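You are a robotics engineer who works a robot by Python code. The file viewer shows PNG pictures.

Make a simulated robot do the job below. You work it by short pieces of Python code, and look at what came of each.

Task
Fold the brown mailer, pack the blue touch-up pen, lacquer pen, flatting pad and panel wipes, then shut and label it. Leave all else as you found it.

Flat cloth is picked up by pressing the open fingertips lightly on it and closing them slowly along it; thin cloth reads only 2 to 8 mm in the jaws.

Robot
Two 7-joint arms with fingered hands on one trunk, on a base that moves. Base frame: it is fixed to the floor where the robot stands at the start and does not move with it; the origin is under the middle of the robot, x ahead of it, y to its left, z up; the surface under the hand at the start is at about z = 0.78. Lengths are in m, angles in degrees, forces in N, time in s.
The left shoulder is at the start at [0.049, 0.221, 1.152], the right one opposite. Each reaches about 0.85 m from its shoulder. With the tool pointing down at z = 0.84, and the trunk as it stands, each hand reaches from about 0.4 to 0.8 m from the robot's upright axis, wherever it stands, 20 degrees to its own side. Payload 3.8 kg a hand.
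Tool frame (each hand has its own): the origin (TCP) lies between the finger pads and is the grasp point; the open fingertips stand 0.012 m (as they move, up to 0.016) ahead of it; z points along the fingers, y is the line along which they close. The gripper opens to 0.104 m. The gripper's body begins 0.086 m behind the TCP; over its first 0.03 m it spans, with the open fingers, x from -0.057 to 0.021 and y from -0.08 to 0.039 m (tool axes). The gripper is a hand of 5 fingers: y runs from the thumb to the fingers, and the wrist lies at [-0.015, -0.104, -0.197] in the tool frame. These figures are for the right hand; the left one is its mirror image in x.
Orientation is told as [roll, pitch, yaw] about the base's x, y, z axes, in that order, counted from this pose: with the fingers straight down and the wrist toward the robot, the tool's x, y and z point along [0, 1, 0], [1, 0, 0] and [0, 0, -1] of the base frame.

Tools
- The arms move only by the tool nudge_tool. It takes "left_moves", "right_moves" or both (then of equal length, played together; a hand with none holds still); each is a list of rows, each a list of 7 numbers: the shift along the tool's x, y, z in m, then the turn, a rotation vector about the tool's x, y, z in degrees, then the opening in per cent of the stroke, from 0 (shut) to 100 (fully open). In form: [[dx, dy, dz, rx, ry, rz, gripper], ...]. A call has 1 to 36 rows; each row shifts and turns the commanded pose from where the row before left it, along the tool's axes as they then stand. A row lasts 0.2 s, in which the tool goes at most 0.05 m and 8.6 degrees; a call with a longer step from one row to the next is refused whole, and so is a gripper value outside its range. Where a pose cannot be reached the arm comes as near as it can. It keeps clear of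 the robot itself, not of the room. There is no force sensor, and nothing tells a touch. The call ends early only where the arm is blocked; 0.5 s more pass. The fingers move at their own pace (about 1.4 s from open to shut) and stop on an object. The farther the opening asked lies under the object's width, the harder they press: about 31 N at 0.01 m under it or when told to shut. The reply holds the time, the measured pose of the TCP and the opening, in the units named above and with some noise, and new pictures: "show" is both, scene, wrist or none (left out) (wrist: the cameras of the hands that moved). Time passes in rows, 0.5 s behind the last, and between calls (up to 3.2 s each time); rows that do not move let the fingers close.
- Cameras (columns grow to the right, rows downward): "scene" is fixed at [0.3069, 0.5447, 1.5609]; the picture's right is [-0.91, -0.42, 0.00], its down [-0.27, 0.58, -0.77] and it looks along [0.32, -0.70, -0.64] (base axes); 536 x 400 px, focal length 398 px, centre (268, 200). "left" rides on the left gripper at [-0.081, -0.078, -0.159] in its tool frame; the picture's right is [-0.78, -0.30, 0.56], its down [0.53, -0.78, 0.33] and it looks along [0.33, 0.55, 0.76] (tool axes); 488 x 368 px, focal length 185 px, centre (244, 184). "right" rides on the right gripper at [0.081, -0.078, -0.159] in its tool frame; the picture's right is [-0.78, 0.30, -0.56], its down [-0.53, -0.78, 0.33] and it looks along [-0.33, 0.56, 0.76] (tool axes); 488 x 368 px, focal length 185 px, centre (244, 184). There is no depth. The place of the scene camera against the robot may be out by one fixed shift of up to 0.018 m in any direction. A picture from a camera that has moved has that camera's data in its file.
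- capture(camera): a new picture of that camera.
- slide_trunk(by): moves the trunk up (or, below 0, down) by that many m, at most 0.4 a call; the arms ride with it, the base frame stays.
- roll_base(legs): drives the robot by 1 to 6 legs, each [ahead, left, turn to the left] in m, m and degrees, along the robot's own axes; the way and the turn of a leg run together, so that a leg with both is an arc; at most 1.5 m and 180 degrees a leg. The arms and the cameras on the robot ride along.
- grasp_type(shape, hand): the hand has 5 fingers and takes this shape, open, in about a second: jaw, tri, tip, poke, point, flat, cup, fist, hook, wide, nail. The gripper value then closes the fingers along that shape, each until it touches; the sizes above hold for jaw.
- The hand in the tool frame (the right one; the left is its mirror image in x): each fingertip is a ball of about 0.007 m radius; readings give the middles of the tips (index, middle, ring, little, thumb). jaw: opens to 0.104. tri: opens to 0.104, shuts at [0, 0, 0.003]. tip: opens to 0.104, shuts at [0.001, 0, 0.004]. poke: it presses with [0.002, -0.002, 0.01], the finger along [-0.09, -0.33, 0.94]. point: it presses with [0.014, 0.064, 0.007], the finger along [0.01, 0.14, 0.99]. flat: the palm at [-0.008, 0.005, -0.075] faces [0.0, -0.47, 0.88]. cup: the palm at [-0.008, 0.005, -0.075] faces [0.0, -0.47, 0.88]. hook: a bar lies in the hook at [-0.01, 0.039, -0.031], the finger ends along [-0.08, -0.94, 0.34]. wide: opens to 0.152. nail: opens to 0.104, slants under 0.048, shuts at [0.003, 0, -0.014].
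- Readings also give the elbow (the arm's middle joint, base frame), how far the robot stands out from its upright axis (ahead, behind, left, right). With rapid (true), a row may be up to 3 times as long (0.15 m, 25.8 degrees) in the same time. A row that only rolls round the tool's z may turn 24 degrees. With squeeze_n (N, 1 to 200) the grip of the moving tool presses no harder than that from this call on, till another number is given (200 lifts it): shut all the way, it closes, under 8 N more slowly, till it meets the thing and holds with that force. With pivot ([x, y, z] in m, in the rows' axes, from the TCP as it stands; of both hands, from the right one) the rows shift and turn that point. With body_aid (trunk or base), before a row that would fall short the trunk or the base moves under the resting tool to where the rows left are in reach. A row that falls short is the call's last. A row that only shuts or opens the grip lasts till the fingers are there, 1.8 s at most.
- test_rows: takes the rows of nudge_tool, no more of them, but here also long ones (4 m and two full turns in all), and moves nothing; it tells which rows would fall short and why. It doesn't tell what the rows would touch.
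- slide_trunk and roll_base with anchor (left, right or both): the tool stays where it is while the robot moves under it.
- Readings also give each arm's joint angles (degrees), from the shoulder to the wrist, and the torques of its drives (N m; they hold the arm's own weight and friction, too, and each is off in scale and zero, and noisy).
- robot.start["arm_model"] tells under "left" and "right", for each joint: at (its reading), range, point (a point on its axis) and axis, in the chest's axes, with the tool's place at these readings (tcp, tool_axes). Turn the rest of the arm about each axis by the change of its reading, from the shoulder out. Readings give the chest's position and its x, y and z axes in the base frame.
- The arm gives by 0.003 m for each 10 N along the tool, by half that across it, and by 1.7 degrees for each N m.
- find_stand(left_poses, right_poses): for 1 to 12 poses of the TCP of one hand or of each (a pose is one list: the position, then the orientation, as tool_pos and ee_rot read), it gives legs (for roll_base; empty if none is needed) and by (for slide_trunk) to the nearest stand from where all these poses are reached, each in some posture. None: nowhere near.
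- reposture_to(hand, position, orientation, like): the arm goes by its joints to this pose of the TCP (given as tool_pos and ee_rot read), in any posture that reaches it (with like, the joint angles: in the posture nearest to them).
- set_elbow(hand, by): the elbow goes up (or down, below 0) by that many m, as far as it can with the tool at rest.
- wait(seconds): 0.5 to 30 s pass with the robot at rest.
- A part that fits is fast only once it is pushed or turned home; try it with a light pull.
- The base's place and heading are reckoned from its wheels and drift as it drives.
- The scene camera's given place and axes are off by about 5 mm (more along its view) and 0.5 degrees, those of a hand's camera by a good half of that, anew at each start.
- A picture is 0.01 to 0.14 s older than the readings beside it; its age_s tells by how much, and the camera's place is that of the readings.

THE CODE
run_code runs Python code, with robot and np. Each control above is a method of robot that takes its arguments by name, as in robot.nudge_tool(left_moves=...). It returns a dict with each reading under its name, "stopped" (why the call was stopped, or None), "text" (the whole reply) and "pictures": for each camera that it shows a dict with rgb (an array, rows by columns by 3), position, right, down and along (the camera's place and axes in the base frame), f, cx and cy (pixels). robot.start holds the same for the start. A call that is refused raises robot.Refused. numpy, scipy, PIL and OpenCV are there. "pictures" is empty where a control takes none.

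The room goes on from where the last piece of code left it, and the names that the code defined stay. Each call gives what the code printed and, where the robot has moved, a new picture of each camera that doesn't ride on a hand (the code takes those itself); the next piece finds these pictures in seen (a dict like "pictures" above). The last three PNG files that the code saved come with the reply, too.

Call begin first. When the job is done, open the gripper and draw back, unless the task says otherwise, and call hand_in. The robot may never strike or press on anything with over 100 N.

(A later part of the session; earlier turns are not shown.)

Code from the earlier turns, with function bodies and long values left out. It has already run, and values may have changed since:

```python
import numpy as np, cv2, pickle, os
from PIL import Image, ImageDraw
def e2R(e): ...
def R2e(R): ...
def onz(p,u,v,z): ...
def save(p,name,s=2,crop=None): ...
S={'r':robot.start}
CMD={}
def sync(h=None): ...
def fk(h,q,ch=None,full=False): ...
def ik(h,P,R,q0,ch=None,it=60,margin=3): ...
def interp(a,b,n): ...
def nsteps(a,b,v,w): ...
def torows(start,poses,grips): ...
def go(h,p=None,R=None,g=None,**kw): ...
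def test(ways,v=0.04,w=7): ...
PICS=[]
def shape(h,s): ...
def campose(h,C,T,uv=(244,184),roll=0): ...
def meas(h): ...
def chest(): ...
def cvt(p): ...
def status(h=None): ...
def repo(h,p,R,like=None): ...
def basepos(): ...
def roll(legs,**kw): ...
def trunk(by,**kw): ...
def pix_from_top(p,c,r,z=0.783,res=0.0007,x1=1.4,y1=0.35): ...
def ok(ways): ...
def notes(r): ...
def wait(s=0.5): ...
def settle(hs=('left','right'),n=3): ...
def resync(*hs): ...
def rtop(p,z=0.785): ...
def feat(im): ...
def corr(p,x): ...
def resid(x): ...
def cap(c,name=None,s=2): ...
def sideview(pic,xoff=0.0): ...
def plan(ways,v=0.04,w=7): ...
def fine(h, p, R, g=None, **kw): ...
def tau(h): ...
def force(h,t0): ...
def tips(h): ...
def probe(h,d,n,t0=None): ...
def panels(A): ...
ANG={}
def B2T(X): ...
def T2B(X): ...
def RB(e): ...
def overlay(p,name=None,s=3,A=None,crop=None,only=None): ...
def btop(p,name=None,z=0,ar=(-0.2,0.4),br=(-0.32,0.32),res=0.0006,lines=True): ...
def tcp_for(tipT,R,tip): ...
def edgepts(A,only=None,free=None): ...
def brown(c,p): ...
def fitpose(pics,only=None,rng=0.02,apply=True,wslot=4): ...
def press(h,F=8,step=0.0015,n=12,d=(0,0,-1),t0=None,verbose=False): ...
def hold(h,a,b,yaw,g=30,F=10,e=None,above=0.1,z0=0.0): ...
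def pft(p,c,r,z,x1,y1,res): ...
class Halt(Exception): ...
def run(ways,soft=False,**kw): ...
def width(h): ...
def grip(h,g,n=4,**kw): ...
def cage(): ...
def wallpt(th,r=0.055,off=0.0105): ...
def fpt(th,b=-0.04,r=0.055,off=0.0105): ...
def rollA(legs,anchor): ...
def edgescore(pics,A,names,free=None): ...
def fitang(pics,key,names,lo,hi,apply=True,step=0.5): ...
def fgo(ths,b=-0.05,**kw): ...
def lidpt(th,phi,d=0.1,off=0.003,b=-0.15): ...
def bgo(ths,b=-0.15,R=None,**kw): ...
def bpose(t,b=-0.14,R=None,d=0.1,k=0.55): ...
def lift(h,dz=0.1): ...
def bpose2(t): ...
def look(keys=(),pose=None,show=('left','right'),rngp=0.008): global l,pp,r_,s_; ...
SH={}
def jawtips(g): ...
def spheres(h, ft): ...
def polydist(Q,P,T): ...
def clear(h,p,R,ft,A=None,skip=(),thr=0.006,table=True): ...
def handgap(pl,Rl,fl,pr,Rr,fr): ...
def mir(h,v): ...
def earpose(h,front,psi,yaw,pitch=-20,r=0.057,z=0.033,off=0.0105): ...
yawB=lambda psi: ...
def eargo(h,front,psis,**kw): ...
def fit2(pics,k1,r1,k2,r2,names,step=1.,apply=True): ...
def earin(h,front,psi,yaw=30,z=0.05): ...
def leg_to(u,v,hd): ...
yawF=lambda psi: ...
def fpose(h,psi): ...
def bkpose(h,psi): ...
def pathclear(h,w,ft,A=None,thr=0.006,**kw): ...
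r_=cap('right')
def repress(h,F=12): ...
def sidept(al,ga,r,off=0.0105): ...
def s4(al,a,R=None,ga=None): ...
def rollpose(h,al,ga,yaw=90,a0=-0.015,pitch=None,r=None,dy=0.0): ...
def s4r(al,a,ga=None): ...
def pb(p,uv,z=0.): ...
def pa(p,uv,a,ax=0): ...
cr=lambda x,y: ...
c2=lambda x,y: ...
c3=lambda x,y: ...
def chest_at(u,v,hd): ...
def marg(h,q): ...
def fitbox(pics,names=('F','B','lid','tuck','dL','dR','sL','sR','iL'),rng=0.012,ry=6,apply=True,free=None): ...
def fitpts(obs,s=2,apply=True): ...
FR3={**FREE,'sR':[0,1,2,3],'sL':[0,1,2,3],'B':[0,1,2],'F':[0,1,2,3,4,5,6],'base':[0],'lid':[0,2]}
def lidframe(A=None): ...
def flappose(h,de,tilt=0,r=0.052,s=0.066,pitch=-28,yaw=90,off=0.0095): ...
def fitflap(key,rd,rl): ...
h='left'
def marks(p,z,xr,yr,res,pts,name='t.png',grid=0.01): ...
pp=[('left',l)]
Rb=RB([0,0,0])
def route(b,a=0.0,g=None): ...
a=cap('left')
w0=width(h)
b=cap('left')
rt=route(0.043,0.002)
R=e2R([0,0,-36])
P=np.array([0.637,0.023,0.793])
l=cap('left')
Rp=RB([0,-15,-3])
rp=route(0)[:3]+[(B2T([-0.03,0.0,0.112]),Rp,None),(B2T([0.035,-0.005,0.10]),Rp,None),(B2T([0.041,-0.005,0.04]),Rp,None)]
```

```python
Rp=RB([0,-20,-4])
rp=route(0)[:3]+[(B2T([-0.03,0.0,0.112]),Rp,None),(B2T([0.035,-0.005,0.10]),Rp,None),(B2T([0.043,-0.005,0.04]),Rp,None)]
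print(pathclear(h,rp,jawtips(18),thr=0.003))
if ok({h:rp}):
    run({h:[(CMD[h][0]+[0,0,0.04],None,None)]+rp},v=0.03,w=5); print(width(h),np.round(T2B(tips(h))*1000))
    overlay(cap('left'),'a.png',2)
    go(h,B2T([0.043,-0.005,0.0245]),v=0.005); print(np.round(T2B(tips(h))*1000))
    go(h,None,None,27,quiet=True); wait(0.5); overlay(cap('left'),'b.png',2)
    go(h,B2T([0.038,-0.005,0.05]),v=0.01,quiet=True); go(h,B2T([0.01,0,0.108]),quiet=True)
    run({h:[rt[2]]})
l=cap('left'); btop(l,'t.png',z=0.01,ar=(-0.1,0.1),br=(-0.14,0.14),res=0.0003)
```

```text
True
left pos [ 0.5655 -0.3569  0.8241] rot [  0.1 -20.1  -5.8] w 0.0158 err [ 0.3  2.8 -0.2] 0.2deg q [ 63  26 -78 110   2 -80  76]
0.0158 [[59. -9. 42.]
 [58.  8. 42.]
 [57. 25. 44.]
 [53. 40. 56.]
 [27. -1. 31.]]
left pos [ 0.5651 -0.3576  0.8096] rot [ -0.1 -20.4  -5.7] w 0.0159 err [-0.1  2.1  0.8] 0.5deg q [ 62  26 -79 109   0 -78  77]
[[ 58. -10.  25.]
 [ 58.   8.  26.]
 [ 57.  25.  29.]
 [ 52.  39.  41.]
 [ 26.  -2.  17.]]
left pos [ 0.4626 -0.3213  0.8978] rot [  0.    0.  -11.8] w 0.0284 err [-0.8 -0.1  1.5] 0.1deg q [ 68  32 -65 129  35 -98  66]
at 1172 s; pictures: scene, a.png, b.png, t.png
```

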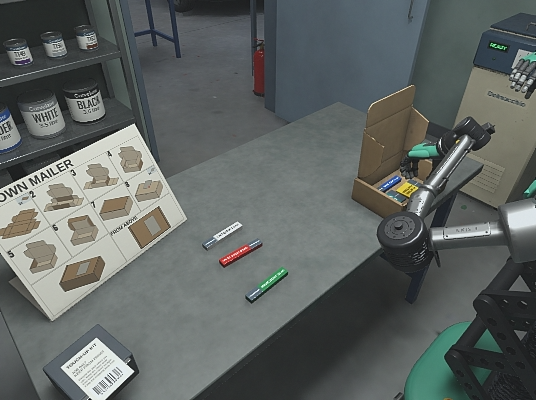

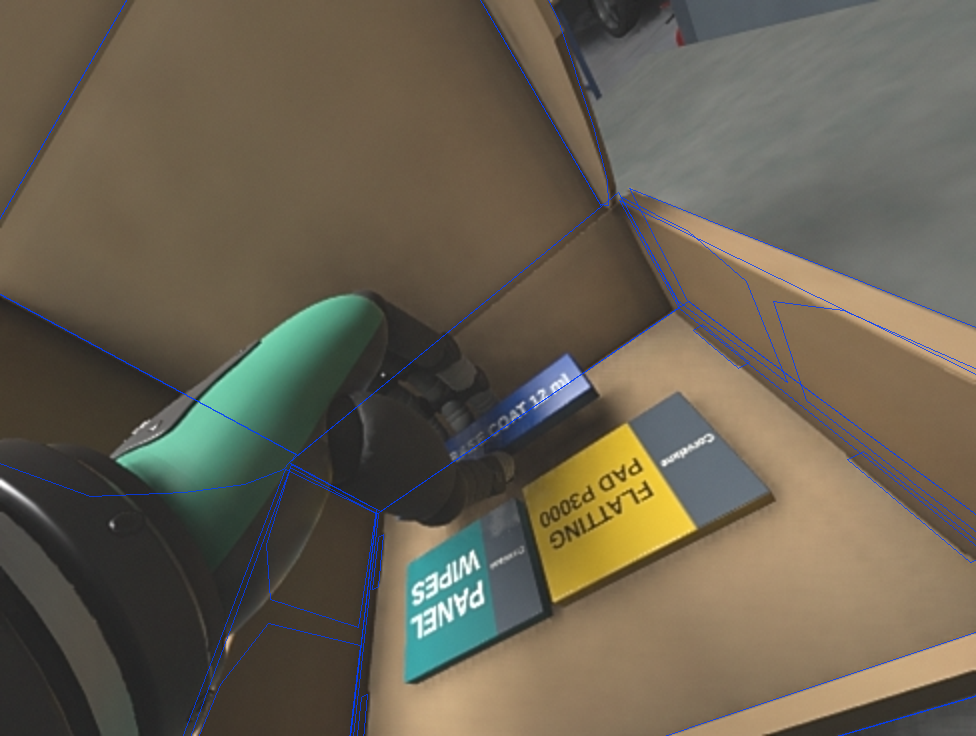

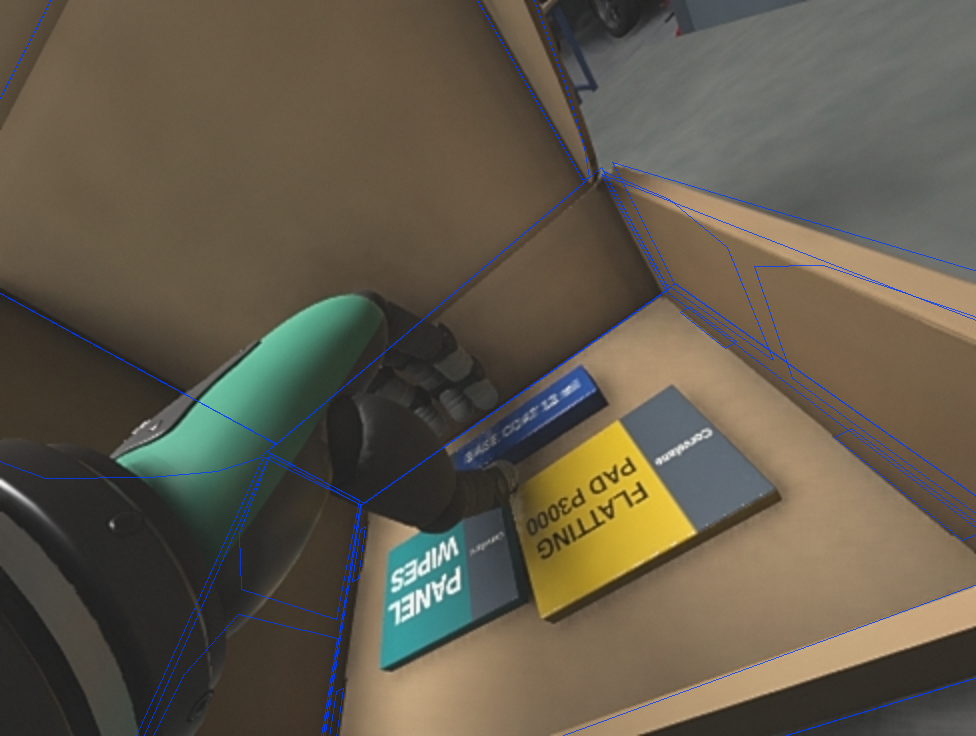

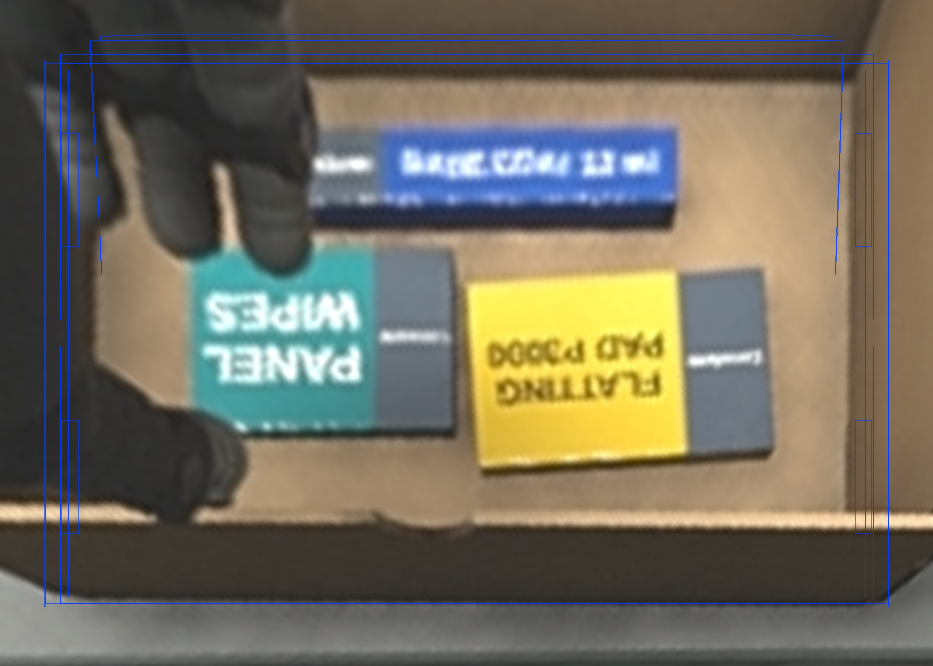

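```python
run({h:[rt[1],(np.array([0.53,0.0,0.90]),e2R([0,0,-5]),45)]},quiet=True)
w=[(np.array([0.30,-0.85,1.03]),None,None)]
if ok({'right':w}): run({'right':w})
roll(leg_to(0.12,-0.19,0)); status()
w=[(np.array([0.72,0.14,0.85]),e2R([0,0,-3]),45)]
if ok({h:w}): fine(h,*w[0])
l=cap('left','l.png'); marks(l,0.795,(0.62,0.86),(0.05,0.29),0.0003,tips(h),'t.png',grid=0.02)
```

```text
right pos [ 0.2989 -0.8497  1.0302] rot [  0.  -28.   90.7] w 0.0981 err [-1.1  0.3  0.2] 0.1deg q [ 40 112 -50  73 -10 115  63]
base [ 0.1174 -0.189  -0.2   ] stopped None
left pos [0.6127 0.1379 0.8989] rot [ 0.2 -0.1 -5.1] w 0.046 err [0. 0. 0.] 0.0deg q [ 54  86 -46 121  66 -57  35]
right pos [ 0.3812 -0.7114  1.029 ] rot [ -0.3 -28.1  90.6] w 0.0981 err [0. 0. 0.] 0.0deg q [ 40 112 -50  73 -10 115  63]
left at [0.72   0.1418 0.8491] [-0.3 -0.3 -3.1] err [ 0.   1.8 -0.9] q [ 58  62 -48  94  57 -60  25]
at 1181 s; pictures: scene, l.png, t.png
```

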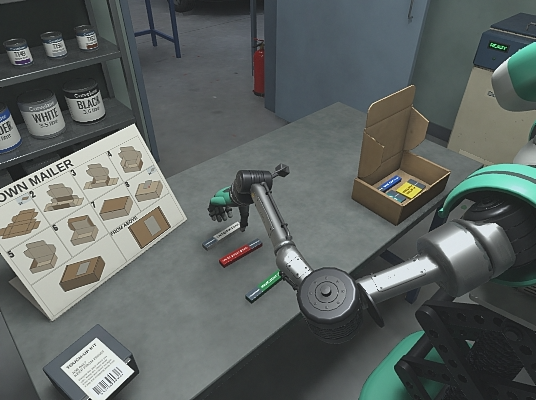

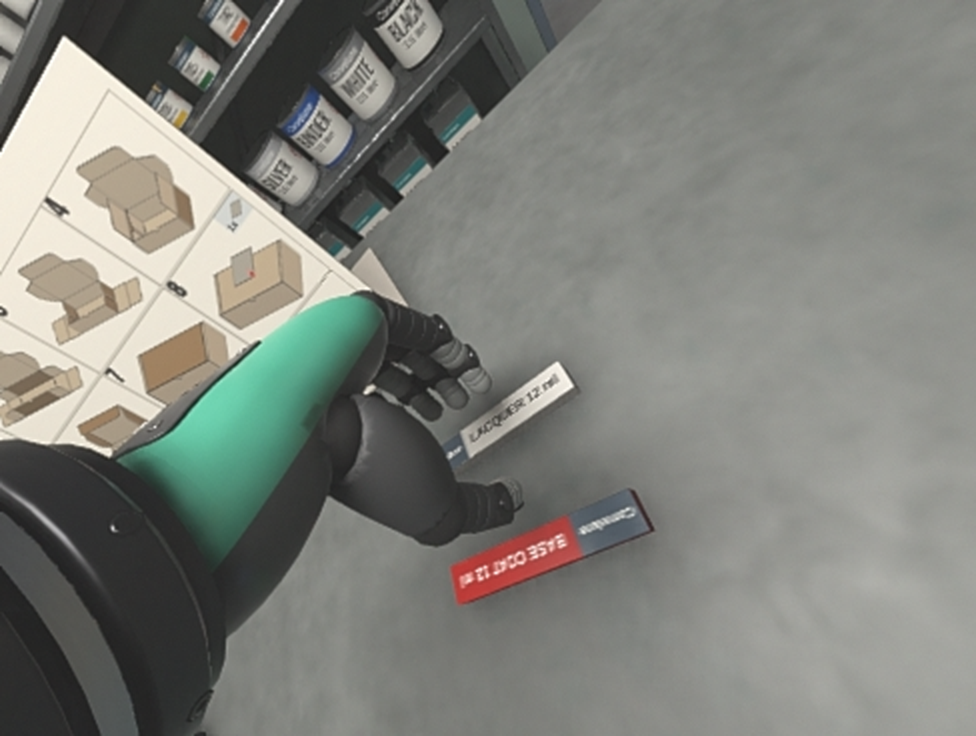

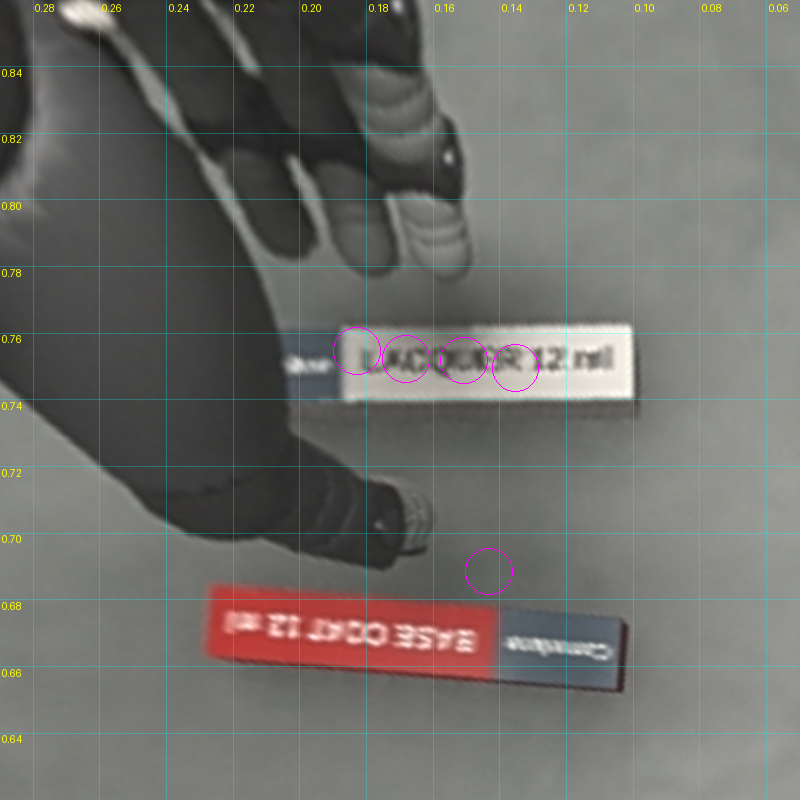

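```python
s_=cap('scene'); print('board corner',onz(s_,187,216,0.785),'lacquer ends',onz(s_,240,224,0.795),onz(s_,204,245,0.795))
R=e2R([0,0,0]); P=np.array([0.7505,0.156,0.793])
go(h,P+[0,0,0.04],R,42,quiet=True); fine(h,P+[0,0,0.02],R,42)
go(h,P+[0,0,0.008],v=0.008,quiet=True); go(h,P,v=0.004,quiet=True)
grip(h,0,squeeze_n=8)
go(h,CMD[h][0]+[0,0,0.016],v=0.008,quiet=True); save(cap('left'),'b.png',2); print(width(h))
```

```text
board corner [0.8752 0.2018 0.785 ] lacquer ends [0.7366 0.1157 0.795 ] [0.7368 0.2381 0.795 ]
left at [0.749  0.1585 0.8129] [0.1 0.  0.4] err [-1.5  2.5 -0.1] q [ 58  56 -49  84  53 -58  24]
left width 0.0162 [ -6.   14.7   3.7  10.8  11.6   4.4  -0.2 -19.    3.2]
0.0161
at 1188 s; pictures: scene, b.png
```

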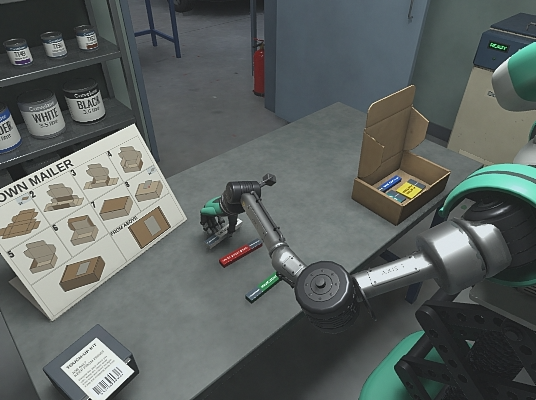

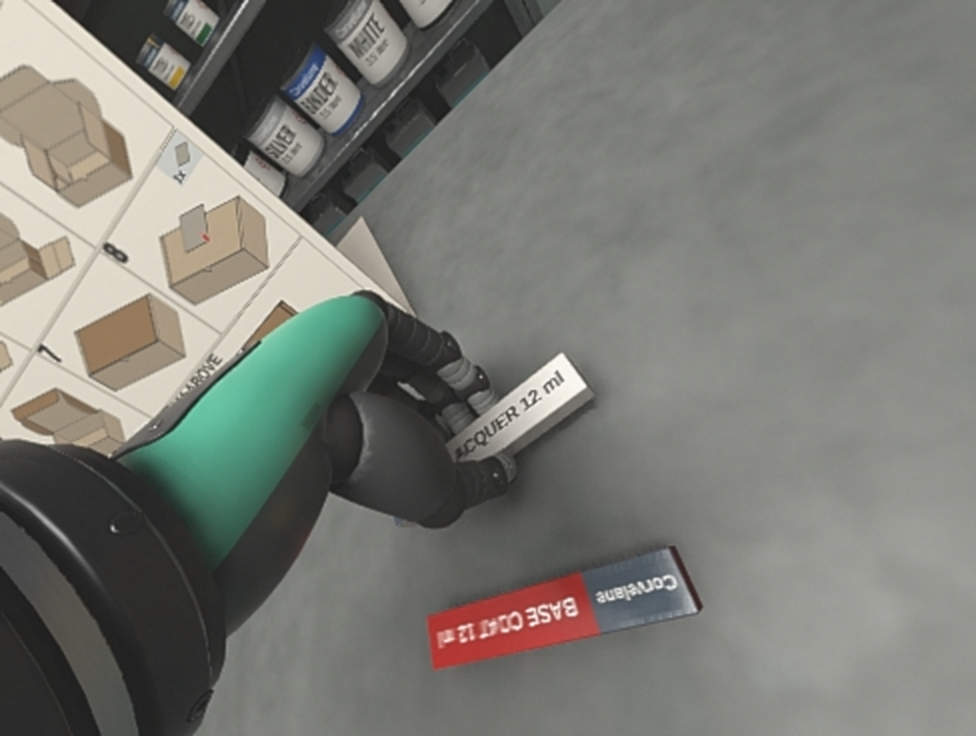

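```python
run({h:[(np.array([0.745,0.15,0.84]),None,None),(np.array([0.66,0.12,0.85]),e2R([0,0,-5]),None)]},v=0.03,quiet=True)
roll(leg_to(0.03,-0.33,0)); status('left')
rt=route(-0.005,-0.002)
if ok({h:rt}): run({h:rt[:3]},v=0.03,w=5)
look(show=()); fitbox([('left',l)],names=('F','B','sR','sL','lid','dR'),rng=0.008,ry=2,free=FR3); overlay(l,'a.png',2); print(width(h))
```

```text
base [ 0.0328 -0.329  -0.1   ] stopped None
left pos [ 0.5722 -0.02    0.8494] rot [-0.2  0.  -5.1] w 0.0156 err [0. 0. 0.] 0.0deg q [ 51  72 -47 110  57 -59  34]
left pos [ 0.4646 -0.3225  0.8979] rot [  0.4   0.1 -11.9] w 0.0152 err [ 1.1 -1.3  1.6] 0.4deg q [ 64  31 -63 128  33 -99  63]
[(np.float64(0.62), array([ 2.5,  0. , -0.8])), (np.float64(0.62), array([ 2.5, -0. , -0.8])), (np.float64(0.62), array([ 2.5,  0. , -0.8])), (np.float64(0.62), array([ 2.5,  0.1, -0.8]))]
{'c': array([ 0.5249, -0.3532,  0.7843]), 'yaw': np.float64(-2.7067137263251007)}
0.0152
at 1196 s; pictures: scene, a.png
```

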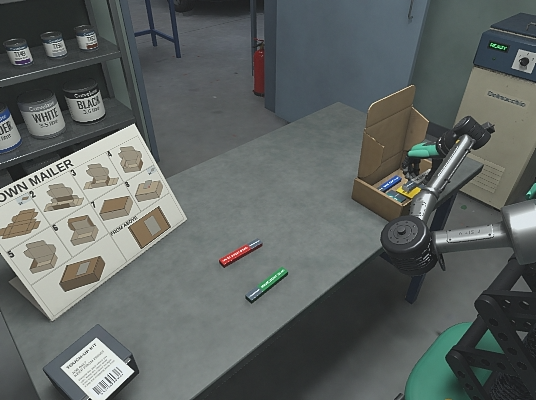

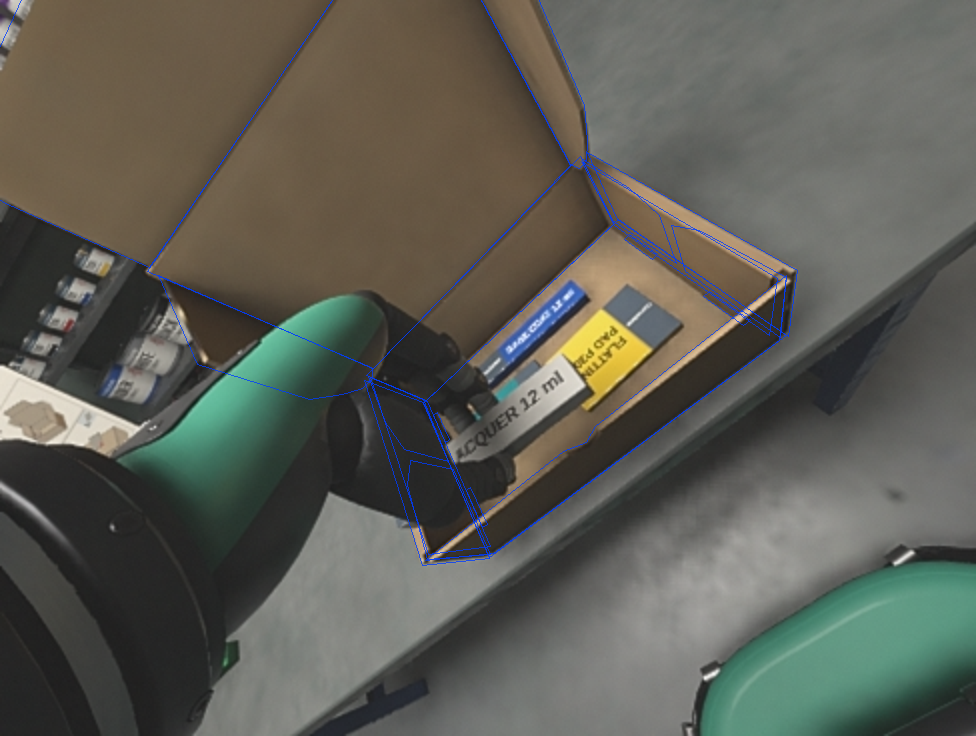

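```python
Rb=RB([0,0,-3])
run({h:[(B2T([-0.003,-0.006,0.108]),Rb,None),(B2T([-0.003,-0.006,0.035]),Rb,None)]},v=0.025,w=5)
go(h,B2T([-0.003,-0.006,0.0185]),v=0.005); print(np.round(T2B(tips(h))[[0,1,4]]*1000))
go(h,None,None,30,quiet=True); wait(0.5)
go(h,B2T([-0.003,-0.006,0.05]),v=0.012,quiet=True); go(h,B2T([-0.003,0,0.108]),quiet=True)
run({h:[(B2T([-0.06,0.05,0.125]),RB([0,0,-15]),None)]})
l=cap('left'); overlay(l,'l.png',2); btop(l,'t.png',z=0.012,ar=(-0.1,0.1),br=(-0.14,0.14),res=0.0003)
```

```text
left pos [ 0.5245 -0.3589  0.8195] rot [ 0.1  0.2 -5.8] w 0.0151 err [2.9 0.2 0.2] 0.2deg q [ 62  22 -70 108  23 -90  66]
left pos [ 0.5239 -0.3591  0.8046] rot [ 0.   0.1 -5.8] w 0.0151 err [ 2.3 -0.1  1.8] 0.1deg q [ 61  22 -70 107  22 -88  66]
[[ 13. -11.  17.]
 [ 12.   4.  17.]
 [-19.  -6.  17.]]
left pos [ 0.4677 -0.2985  0.9093] rot [ -0.1   0.  -17.7] w 0.0313 err [0.4 1.9 0. ] 0.1deg q [ 64  37 -58 130  39 -94  56]
at 1203 s; pictures: scene, l.png, t.png
```

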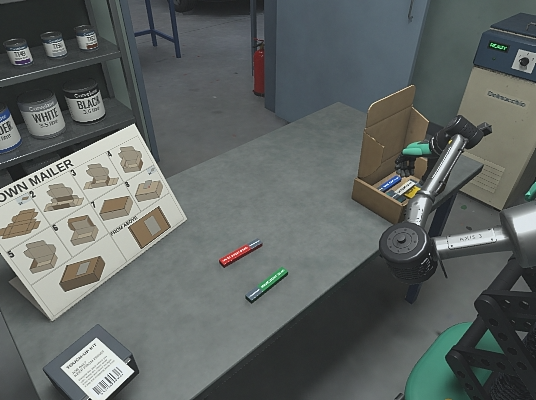

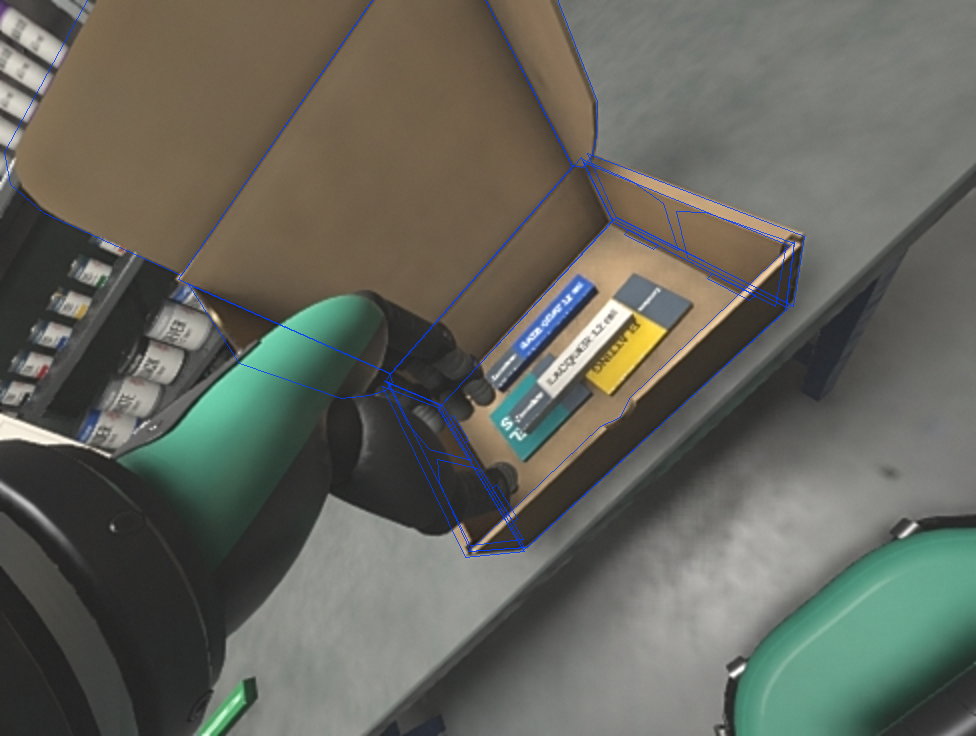

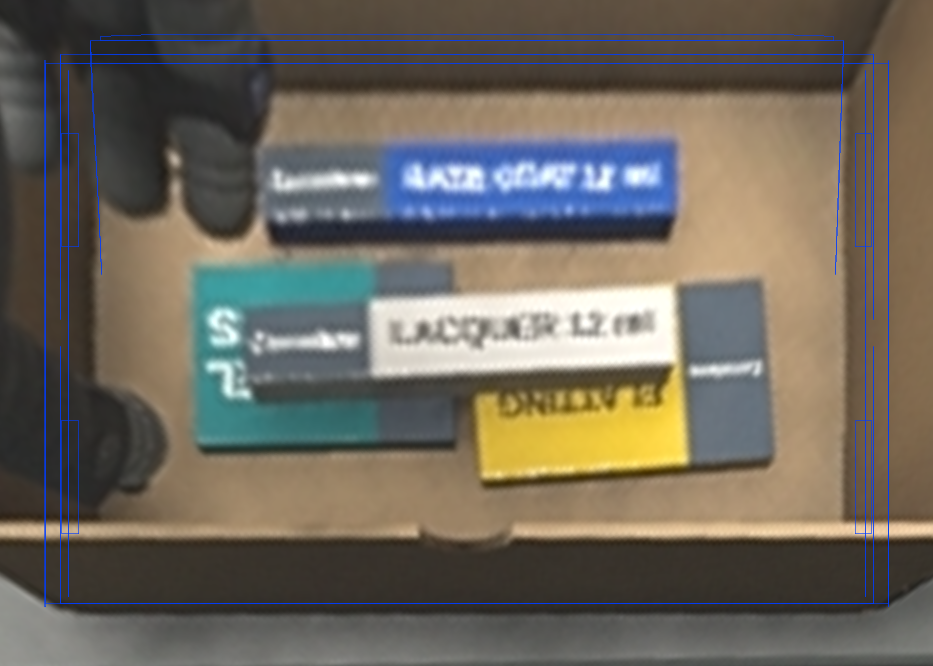

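```python
def LP(lam,s,n,b=0.):
    O=np.array([0.0825,b,0.0745]); t=np.radians(lam)
    return O+s*np.array([-np.sin(t),0,np.cos(t)])+n*np.array([-np.cos(t),0,-np.sin(t)])
def TP(lam,tau_,r,off=0.,b=0.):
    t=np.radians(tau_); return LP(lam,0.158+r*np.cos(t)+off*np.sin(t),r*np.sin(t)-off*np.cos(t),b)
def pinchpose(lam,tau_,pitch,r=0.055,b=0.0):
    R=RB([0,pitch,0]); return tcp_for(B2T(TP(lam,tau_,r,0,b)),R,[0,0,0.003]),R
GC=54; SPAN=0.014+0.104*GC/100
def cagepose(lam,tau_,r=0.045,pitch=None,b=0.0,gap=0.0):
    t=np.radians(tau_); nt=r*np.sin(t)-0.0085*np.cos(t)
    if pitch is None: pitch=90-lam-np.degrees(np.arcsin((nt+0.0085+gap)/SPAN))
    R=RB([0,pitch,0]); return tcp_for(B2T(TP(lam,tau_,r,0.0085,b)),R,[0,-SPAN/2,0.003]),R
def backpose(gap=0.001,b=-0.005,z=0.055,pitch=-38,yaw=100):
    R=RB([0,pitch,yaw]); return tcp_for(B2T([0.0835+0.007+gap,b,z]),R,SH[('point',100)][0]),R
PF=[(0,0,-12),(6,6,-22),(6,20,-32),(4,40,-45),(3,60,-58),(3,85,-72),(3,106,-84)]
CG=[(0,66,12),(10,75,14),(20,84,None),(30,90,None),(48,93,None),(56,108,None),(70,108,None)]
WP=[pinchpose(*x) for x in PF]; WC=[cagepose(a,b,pitch=c) for a,b,c in CG]
print([round(R2e(R)[1]) for p,R in WC])
print(clear('right',*backpose(),SH[('point',100)],thr=0.008))
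res=[]
for dz in [-0.04,0,0.06]:
  for u in [0.04,0.08,0.12,0.16]:
    for v in [-0.38,-0.44,-0.50]:
      for hd in [-10,5,20]:
        cp,cR=chest_at(u,v,hd); ch=(cp+[0,0,dz],cR); q=np.array(S['r']['left_joint angles']); m=99
        for p,R in WP+WC:
            q,e=ik('left',p,R,q,ch); m=min(m,marg('left',q)-(100 if e>1e-3 else 0),q[3]-22)
        qr,e=ik('right',*backpose(),[91,50,-70,63,-38,82,98],ch); mr=min(marg('right',qr)-(100 if e>1e-3 else 0),qr[3]-22)
        res.append((round(min(m,mr)),round(m),round(mr),dz,u,v,hd))
print(sorted(res,reverse=True)[:12])
```

```text
[12, 14, 22, 10, -8, -16, -30]
['B-f0:4', 'B-d0:1', 'B-t0:-1', 'B-d4:7', 'B-t4:2', 'lid-f0:4', 'lid-d0:5']
[(16, 16, 26, 0.06, 0.04, -0.5, 20), (15, 15, 29, 0.06, 0.04, -0.44, 20), (13, 13, 28, 0.06, 0.04, -0.38, 20), (12, 12, 45, 0.06, 0.08, -0.44, 20), (12, 12, 44, 0.06, 0.08, -0.38, 20), (10, 10, 42, 0, 0.04, -0.44, 20), (10, 10, 41, 0, 0.04, -0.38, 20), (10, 10, 39, 0, 0.04, -0.5, 20), (9, 9, 56, 0.06, 0.12, -0.38, 20), (9, 9, 42, 0.06, 0.08, -0.5, 20), (8, 8, 47, -0.04, 0.04, -0.38, 20), (7, 7, 55, 0, 0.08, -0.38, 20)]
at 1203 s; pictures: none, as the robot has not moved
```

```python
for dz,u,v,hd in [(0.06,0.05,-0.44,20),(0.10,0.06,-0.46,15)]:
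    cp,cR=chest_at(u,v,hd); ch=(cp+[0,0,dz],cR); q=np.array(S['r']['left_joint angles'])
    print(dz,u,v,hd)
    for p,R in WP+WC:
        q,e=ik('left',p,R,q,ch); print('  ',np.round(T2B(p),3),round(R2e(R)[1]),np.round(q),round(e*1000))
    print('R',np.round(ik('right',*backpose(yaw=105),[91,50,-70,63,-38,82,98],ch)[0]))
for (lam,ta,pi),(p,R) in zip(PF,WP): print(lam,ta,clear('left',p,R,jawtips(3),{**ANG,'B':90,'lid':lam,'tuck':ta},thr=0.002))
for (lam,ta,pi),(p,R) in zip(CG,WC): print(lam,ta,clear('left',p,R,jawtips(GC),{**ANG,'B':90,'lid':lam,'tuck':ta},thr=0.003))
print(clear('right',*backpose(yaw=105),SH[('point',100)],thr=0.008))
```

```text
0.06 0.05 -0.44 20
   [0.082 0.    0.29 ] -12 [ 81.   9. -60.  97.  34. -86.  47.] 0
   [0.053 0.    0.288] -22 [ 77.  16. -63. 111.  24. -84.  54.] 0
   [ 0.04  -0.     0.284] -32 [ 72.  21. -66. 120.  11. -79.  60.] 0
   [0.031 0.    0.274] -45 [ 66.  26. -72. 125. -10. -72.  68.] 0
   [0.023 0.    0.259] -58 [ 59.  29. -78. 125. -35. -66.  79.] 0
   [ 0.016 -0.     0.235] -72 [ 52.  29. -83. 118. -64. -62.  96.] 0
   [ 0.019 -0.     0.215] -84 [ 49.  26. -86. 106. -86. -66. 113.] 0
   [0.08  0.    0.254] 12 [ 89.   0. -62.  72.  53. -93.  39.] 0
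   [ 0.046 -0.     0.237] 14 [ 85.   4. -62.  82.  54. -97.  43.] 0
   [0.016 0.    0.21 ] 22 [  83.    5.  -63.   82.   57. -101.   44.] 0
   [-0.005 -0.     0.193] 10 [ 77.  13. -66. 101.  48. -95.  51.] 0
   [-0.036  0.     0.159] -8 [ 69.  25. -74. 122.  26. -86.  63.] 0
   [-0.036 -0.     0.135] -16 [ 65.  28. -79. 125.  12. -80.  68.] 0
   [-0.047 -0.     0.104] -30 [ 57.  33. -88. 127. -16. -72.  78.] 0
R [ 62.  38. -71.  45. -27.  72.  69.]
0.1 0.06 -0.46 15
   [0.082 0.    0.29 ] -12 [ 75.  21. -59. 106.  32. -85.  50.] 0
   [0.053 0.    0.288] -22 [ 70.  27. -62. 120.  20. -82.  56.] 0
   [ 0.04  -0.     0.284] -32 [ 65.  32. -65. 127.   6. -77.  62.] 0
   [0.031 0.    0.274] -45 [ 57.  36. -70. 130. -17. -70.  71.] 0
   [0.023 0.    0.259] -58 [ 49.  38. -75. 128. -44. -63.  84.] 0
   [ 0.016 -0.     0.235] -72 [ 43.  38. -79. 119. -73. -62. 102.] 0
   [ 0.019 -0.     0.215] -84 [ 41.  33. -82. 105. -93. -68. 118.] 0
   [0.08  0.    0.254] 12 [ 82.  13. -62.  85.  51. -93.  42.] 0
   [ 0.046 -0.     0.237] 14 [ 79.  16. -62.  93.  52. -96.  46.] 0
   [0.016 0.    0.21 ] 22 [ 76.  16. -63.  93.  55. -99.  46.] 0
   [-0.005 -0.     0.193] 10 [ 71.  25. -65. 109.  46. -93.  53.] 0
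   [-0.036  0.     0.159] -8 [ 61.  36. -73. 127.  20. -82.  64.] 0
   [-0.036 -0.     0.135] -16 [ 57.  39. -78. 129.   5. -76.  69.] 0
   [-0.047 -0.     0.104] -30 [ 48.  42. -85. 128. -25. -68.  81.] 0
R [ 66.  13. -72.  11. -29.  83.  60.]
0 0 ['tuck-t0:0', 'tuck-t1:-0', 'tuck-t2:0', 'tuck-t3:-0', 'tuck-t4:1']
6 6 ['tuck-t0:-0', 'tuck-t1:-0', 'tuck-t2:0', 'tuck-t3:-0', 'tuck-t4:1']
6 20 ['tuck-t0:-1', 'tuck-t1:-1', 'tuck-t2:-0', 'tuck-t3:1', 'tuck-t4:2']
4 40 ['tuck-t0:-1', 'tuck-t1:-1', 'tuck-t2:-0', 'tuck-t3:1']
3 60 ['tuck-t0:-2', 'tuck-t1:-2', 'tuck-t2:-1']
3 85 ['tuck-t0:-3', 'tuck-t1:-4', 'tuck-t2:-2']
3 106 ['tuck-t0:-5', 'tuck-t1:-5', 'tuck-t2:-2']
0 66 ['tuck-t4:-2']
10 75 ['tuck-t4:-3']
20 84 ['lid-t0:-1', 'lid-t1:-2', 'lid-t2:1', 'tuck-t4:-4']
30 90 ['lid-t0:-1', 'lid-t1:-3', 'lid-t2:0', 'tuck-t4:-4']
48 93 ['lid-t0:-2', 'lid-t1:-3', 'lid-t2:-0', 'tuck-t4:-4']
56 108 ['lid-t0:-2', 'lid-t1:-4', 'lid-t2:-1', 'tuck-t4:-4']
70 108 ['lid-t0:-3', 'lid-t1:-4', 'lid-t2:-1', 'tuck-t4:-3']
['B-f0:6', 'B-d0:2', 'B-t0:-1', 'B-t4:6', 'lid-f0:6', 'lid-d0:6']
at 1203 s; pictures: none, as the robot has not moved
```

```python
w=[(B2T([-0.065,0.10,0.14]),RB([0,0,-15]),50),(np.array([0.49,-0.13,0.95]),e2R([0,0,-20]),50)]
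if pathclear('left',w,jawtips(50)) and ok({'left':w}): run({'left':w})
trunk(0.06); roll(leg_to(0.075,-0.43,18)); status()
shape('right','point'); wait(1); sync('right')
p,R=backpose(gap=0.02,yaw=105)
wr=[(p+[0.0,-0.2,0.10],R,100),(p+[0,-0.12,0.01],R,100),(p,R,100)]
print(pathclear('right',wr,SH[('point',100)]),ok({'right':wr}))
look(show=('left','right'))
```

```text
left pos [ 0.4902 -0.1284  0.9517] rot [  0.    0.2 -20.1] w 0.0507 err [0.2 1.6 1.7] 0.2deg q [ 57  71 -38 131  67 -76  34]
chest [ 0.0293 -0.3292  1.1895] [ 0.9948 -0.0049 -0.1017] [-0.259, 0.197] stopped None
base [ 0.0734 -0.4309 17.4   ] stopped None
left pos [ 0.4495 -0.0991  1.0097] rot [-0.2  0.  -2.4] w 0.0507 err [0. 0. 0.] 0.0deg q [ 45  62 -30 127  61 -80  29]
right pos [ 0.4816 -0.8434  1.0884] rot [  0.1 -28.1 108.1] w 0.0981 err [0. 0. 0.] 0.0deg q [ 28 110 -43  70 -10 114  63]
True True
at 1211 s; pictures: scene, l.png, r.png
```

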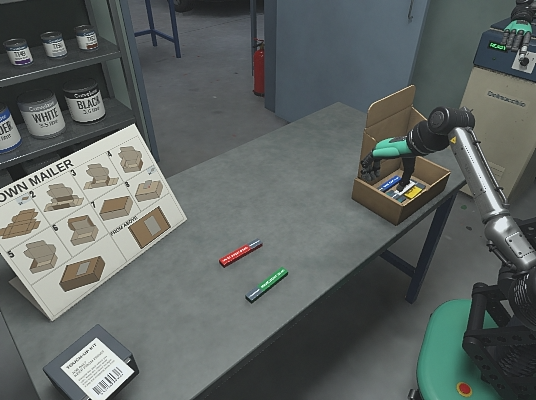

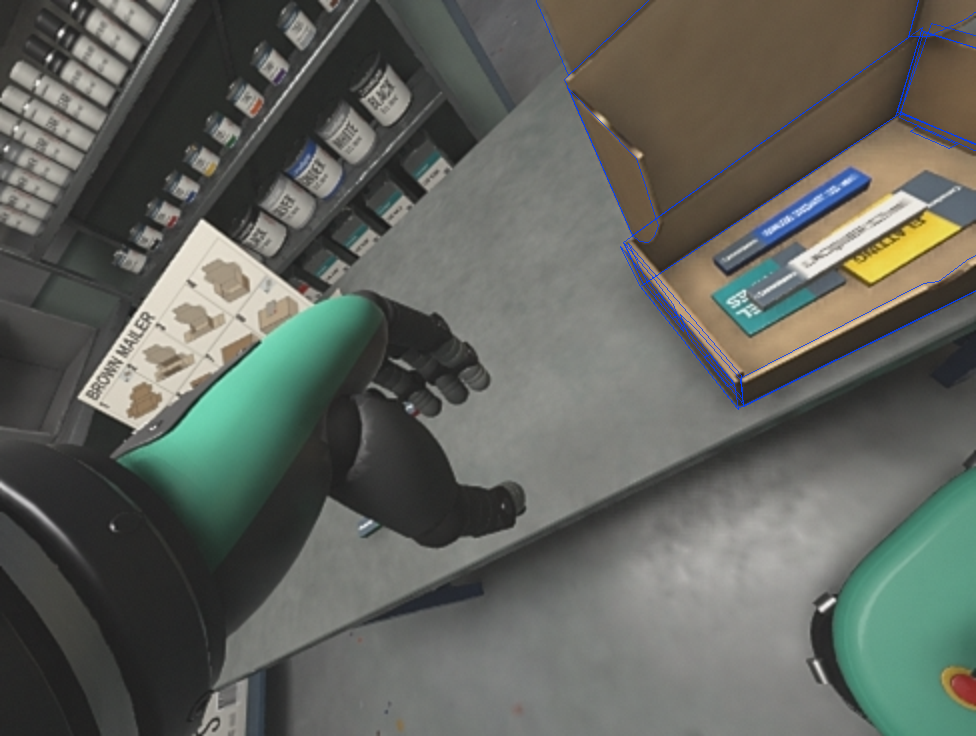

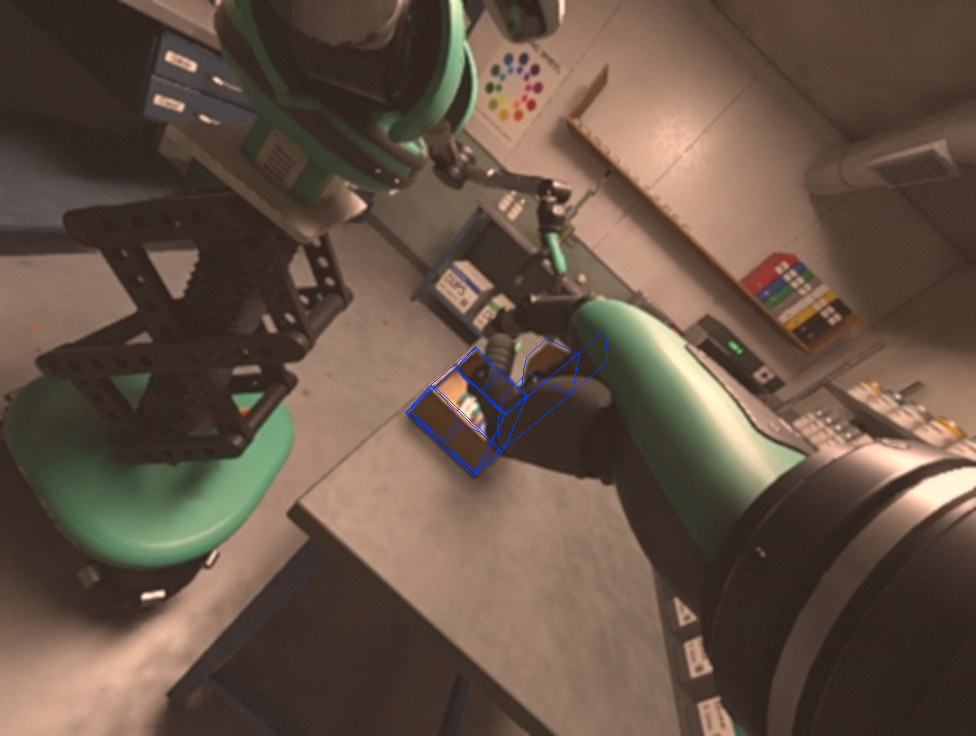

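```python
run({'right':wr[:2]})
shape('left','tri'); wait(1); sync('left')
R=RB([0,-12,0])
wl=[(np.array([0.50,-0.16,1.14]),R,50),(B2T([0.06,0,0.355]),R,50)]
print(pathclear('left',wl,jawtips(100)),ok({'left':wl}))
if ok({'left':wl}): run({'left':wl})
print(np.round(np.array(S['r']['left_fingertips'])*1000))
look(show=())
fitbox(pp,names=('F','B','sR','sL'),rng=0.006,ry=2,free=FR3)
fitflap('dR',(80,105),(-8,8)); fitang(pp,'tuck',['tuck'],-10,15); fitang(pp,'dL',['dL'],80,105,step=1)
overlay(l,'l.png',2); overlay(r_,'r.png',2)
```

```text
right pos [ 0.662  -0.5284  0.8105] rot [  0.1 -38.  102.3] w 0.0 err [ 2.  -0.2  0.1] 0.1deg q [ 56  32 -40  21 -55  96  66]
True True
left pos [ 0.5858 -0.3565  1.1378] rot [ -0.  -11.9  -2.8] w 0.0516 err [ 1.  -0.4 -1.5] 0.1deg q [ 83  11 -56 102  39 -95  49]
[[ -9.  33.   4.]
 [  9.  33.   4.]
 [ 26.  -7. -54.]
 [ 37.  -8. -62.]
 [ -0. -34.   3.]]
[(np.float64(0.9), array([ 3.6, -4.9, -0.8])), (np.float64(0.9), array([ 3.6, -5. , -0.8])), (np.float64(0.89), array([ 3.5, -4.9, -0.8])), (np.float64(0.89), array([ 3.6, -4.8, -0.8]))]
{'c': array([ 0.5285, -0.3581,  0.7843]), 'yaw': np.float64(-3.5407350740617263)}
lid [(1.05, 1.0), (1.01, 1.5), (0.97, 0.5)]
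dR [(98.0, 1.06), (93.0, 1.05), (96.0, 1.0)]
tuck [(0.0, 0.86), (2.5, 0.82), (1.5, 0.82)]
dL [(95.0, 0.93)]
at 1220 s; pictures: scene, l.png, r.png
```

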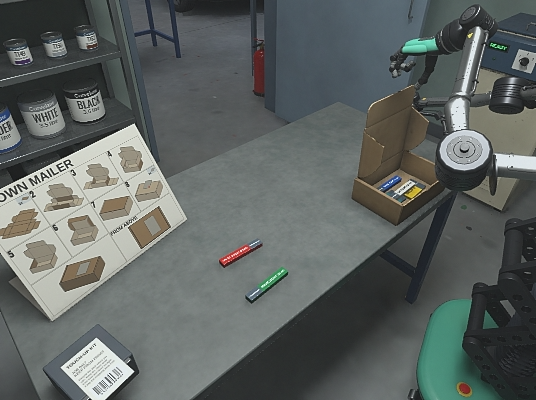

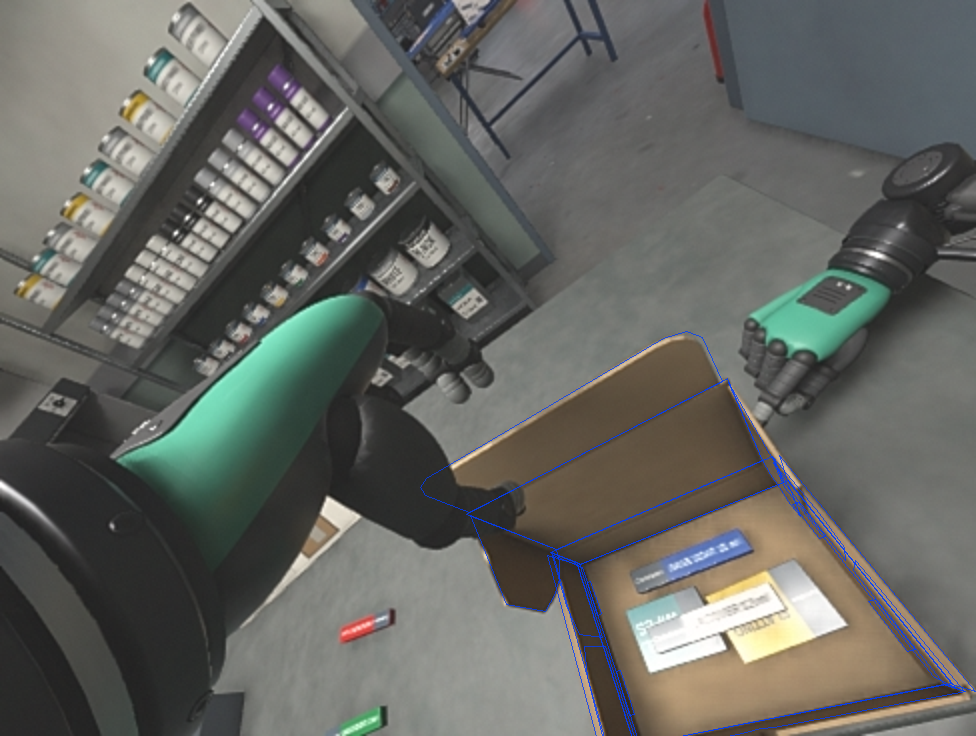

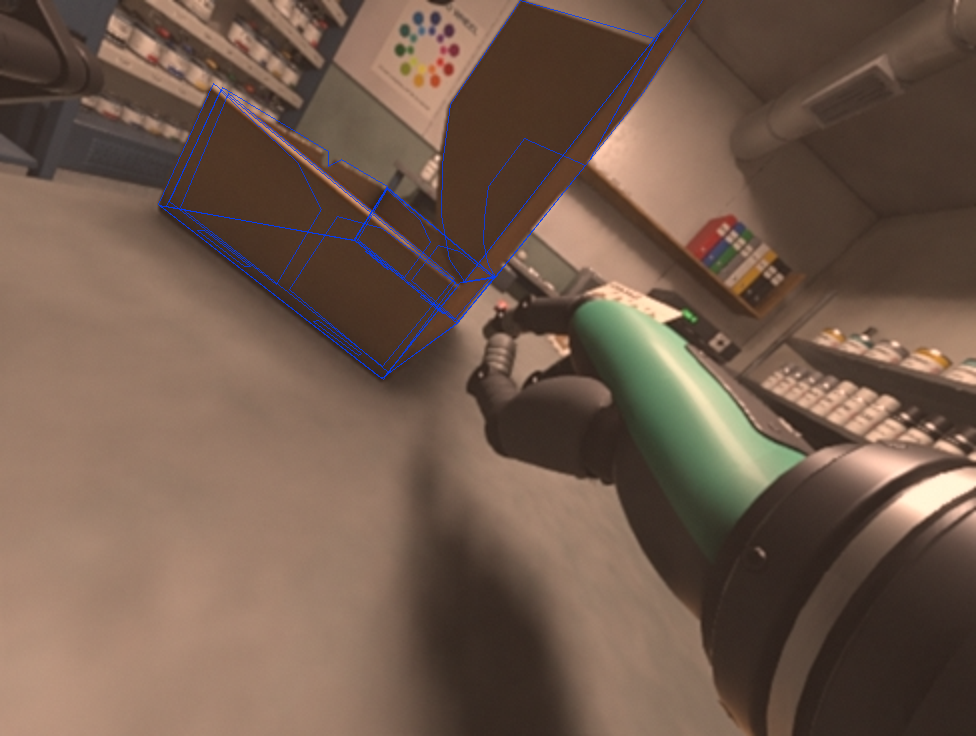

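```python
print(np.round(np.array(S['r']['right_fingertips'])*1000).tolist(),np.round(SH[('point',100)]*1000).tolist())
ANG.update(dR=93,dL=93,tuck=0)
WP=[pinchpose(*x) for x in PF]; WC=[cagepose(a,b,pitch=c) for a,b,c in CG]
for u,v,hd in [(0.0734,-0.431,17.4),(0.105,-0.425,17.4),(0.12,-0.41,20)]:
    ch=chest_at(u,v,hd); q=np.array(S['r']['left_joint angles']); qs=[]
    for p,R in WP+WC:
        q,e=ik('left',p,R,q,ch); qs.append(q)
    qs=np.array(qs); print(u,np.round(qs.min(0)),np.round(qs.max(0)),'R',np.round(ik('right',*backpose(yaw=105),S['r']['right_joint angles'],ch)[0]))
```

```text
[[13.0, 63.0, -1.0], [-10.0, -6.0, -57.0], [-25.0, -9.0, -63.0], [-37.0, -10.0, -67.0], [17.0, 32.0, -27.0]] [[15.0, 63.0, -0.0], [-10.0, -6.0, -58.0], [-25.0, -10.0, -62.0], [-38.0, -11.0, -67.0], [18.0, 30.0, -28.0]]
0.0734 [  47.    3.  -90.   75.  -85. -100.   41.] [ 85.  34. -61. 127.  58. -66. 113.] R [ 48.  29. -40.  42. -55.  79.  75.]
0.105 [  50.    6.  -95.   85.  -83. -103.   46.] [ 83.  34. -61. 132.  58. -72. 110.] R [ 40.  35. -38.  57. -54.  74.  79.]
0.12 [  54.    2. -102.   85.  -81. -103.   48.] [ 83.  29. -63. 131.  58. -76. 109.] R [ 32.  42. -35.  66. -51.  72.  79.]
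at 1220 s; pictures: none, as the robot has not moved
```

```python
p2,R2=backpose(gap=0.015,yaw=105); p3,_=backpose(gap=0.003,yaw=105)
go('right',p2,R2,v=0.025,quiet=True); fine('right',p3,R2); print(np.round(T2B(tips('right'))[0]*1000))
h='left'
p,R=pinchpose(-1,0,-10)
go(h,p+[0,0,0.045],R,40,quiet=True); fine(h,p,R,40); print(np.round(T2B(tips(h))[[0,1,4]]*1000))
look(show=('left','right'))
```

```text
right at [ 0.6474 -0.4149  0.8014] [  0.3 -37.8 101.3] err [ 1.5 -0.9  1. ] q [ 50  28 -41  40 -55  80  75]
[97. -5. 56.]
left at [ 0.6143 -0.362   1.0752] [  0.1 -10.   -3.7] err [0.3 1.4 0.5] q [ 78  10 -60  96  36 -87  48]
[[115.  -7. 292.]
 [114.  10. 292.]
 [ 58.   2. 284.]]
at 1227 s; pictures: scene, l.png, r.png
```

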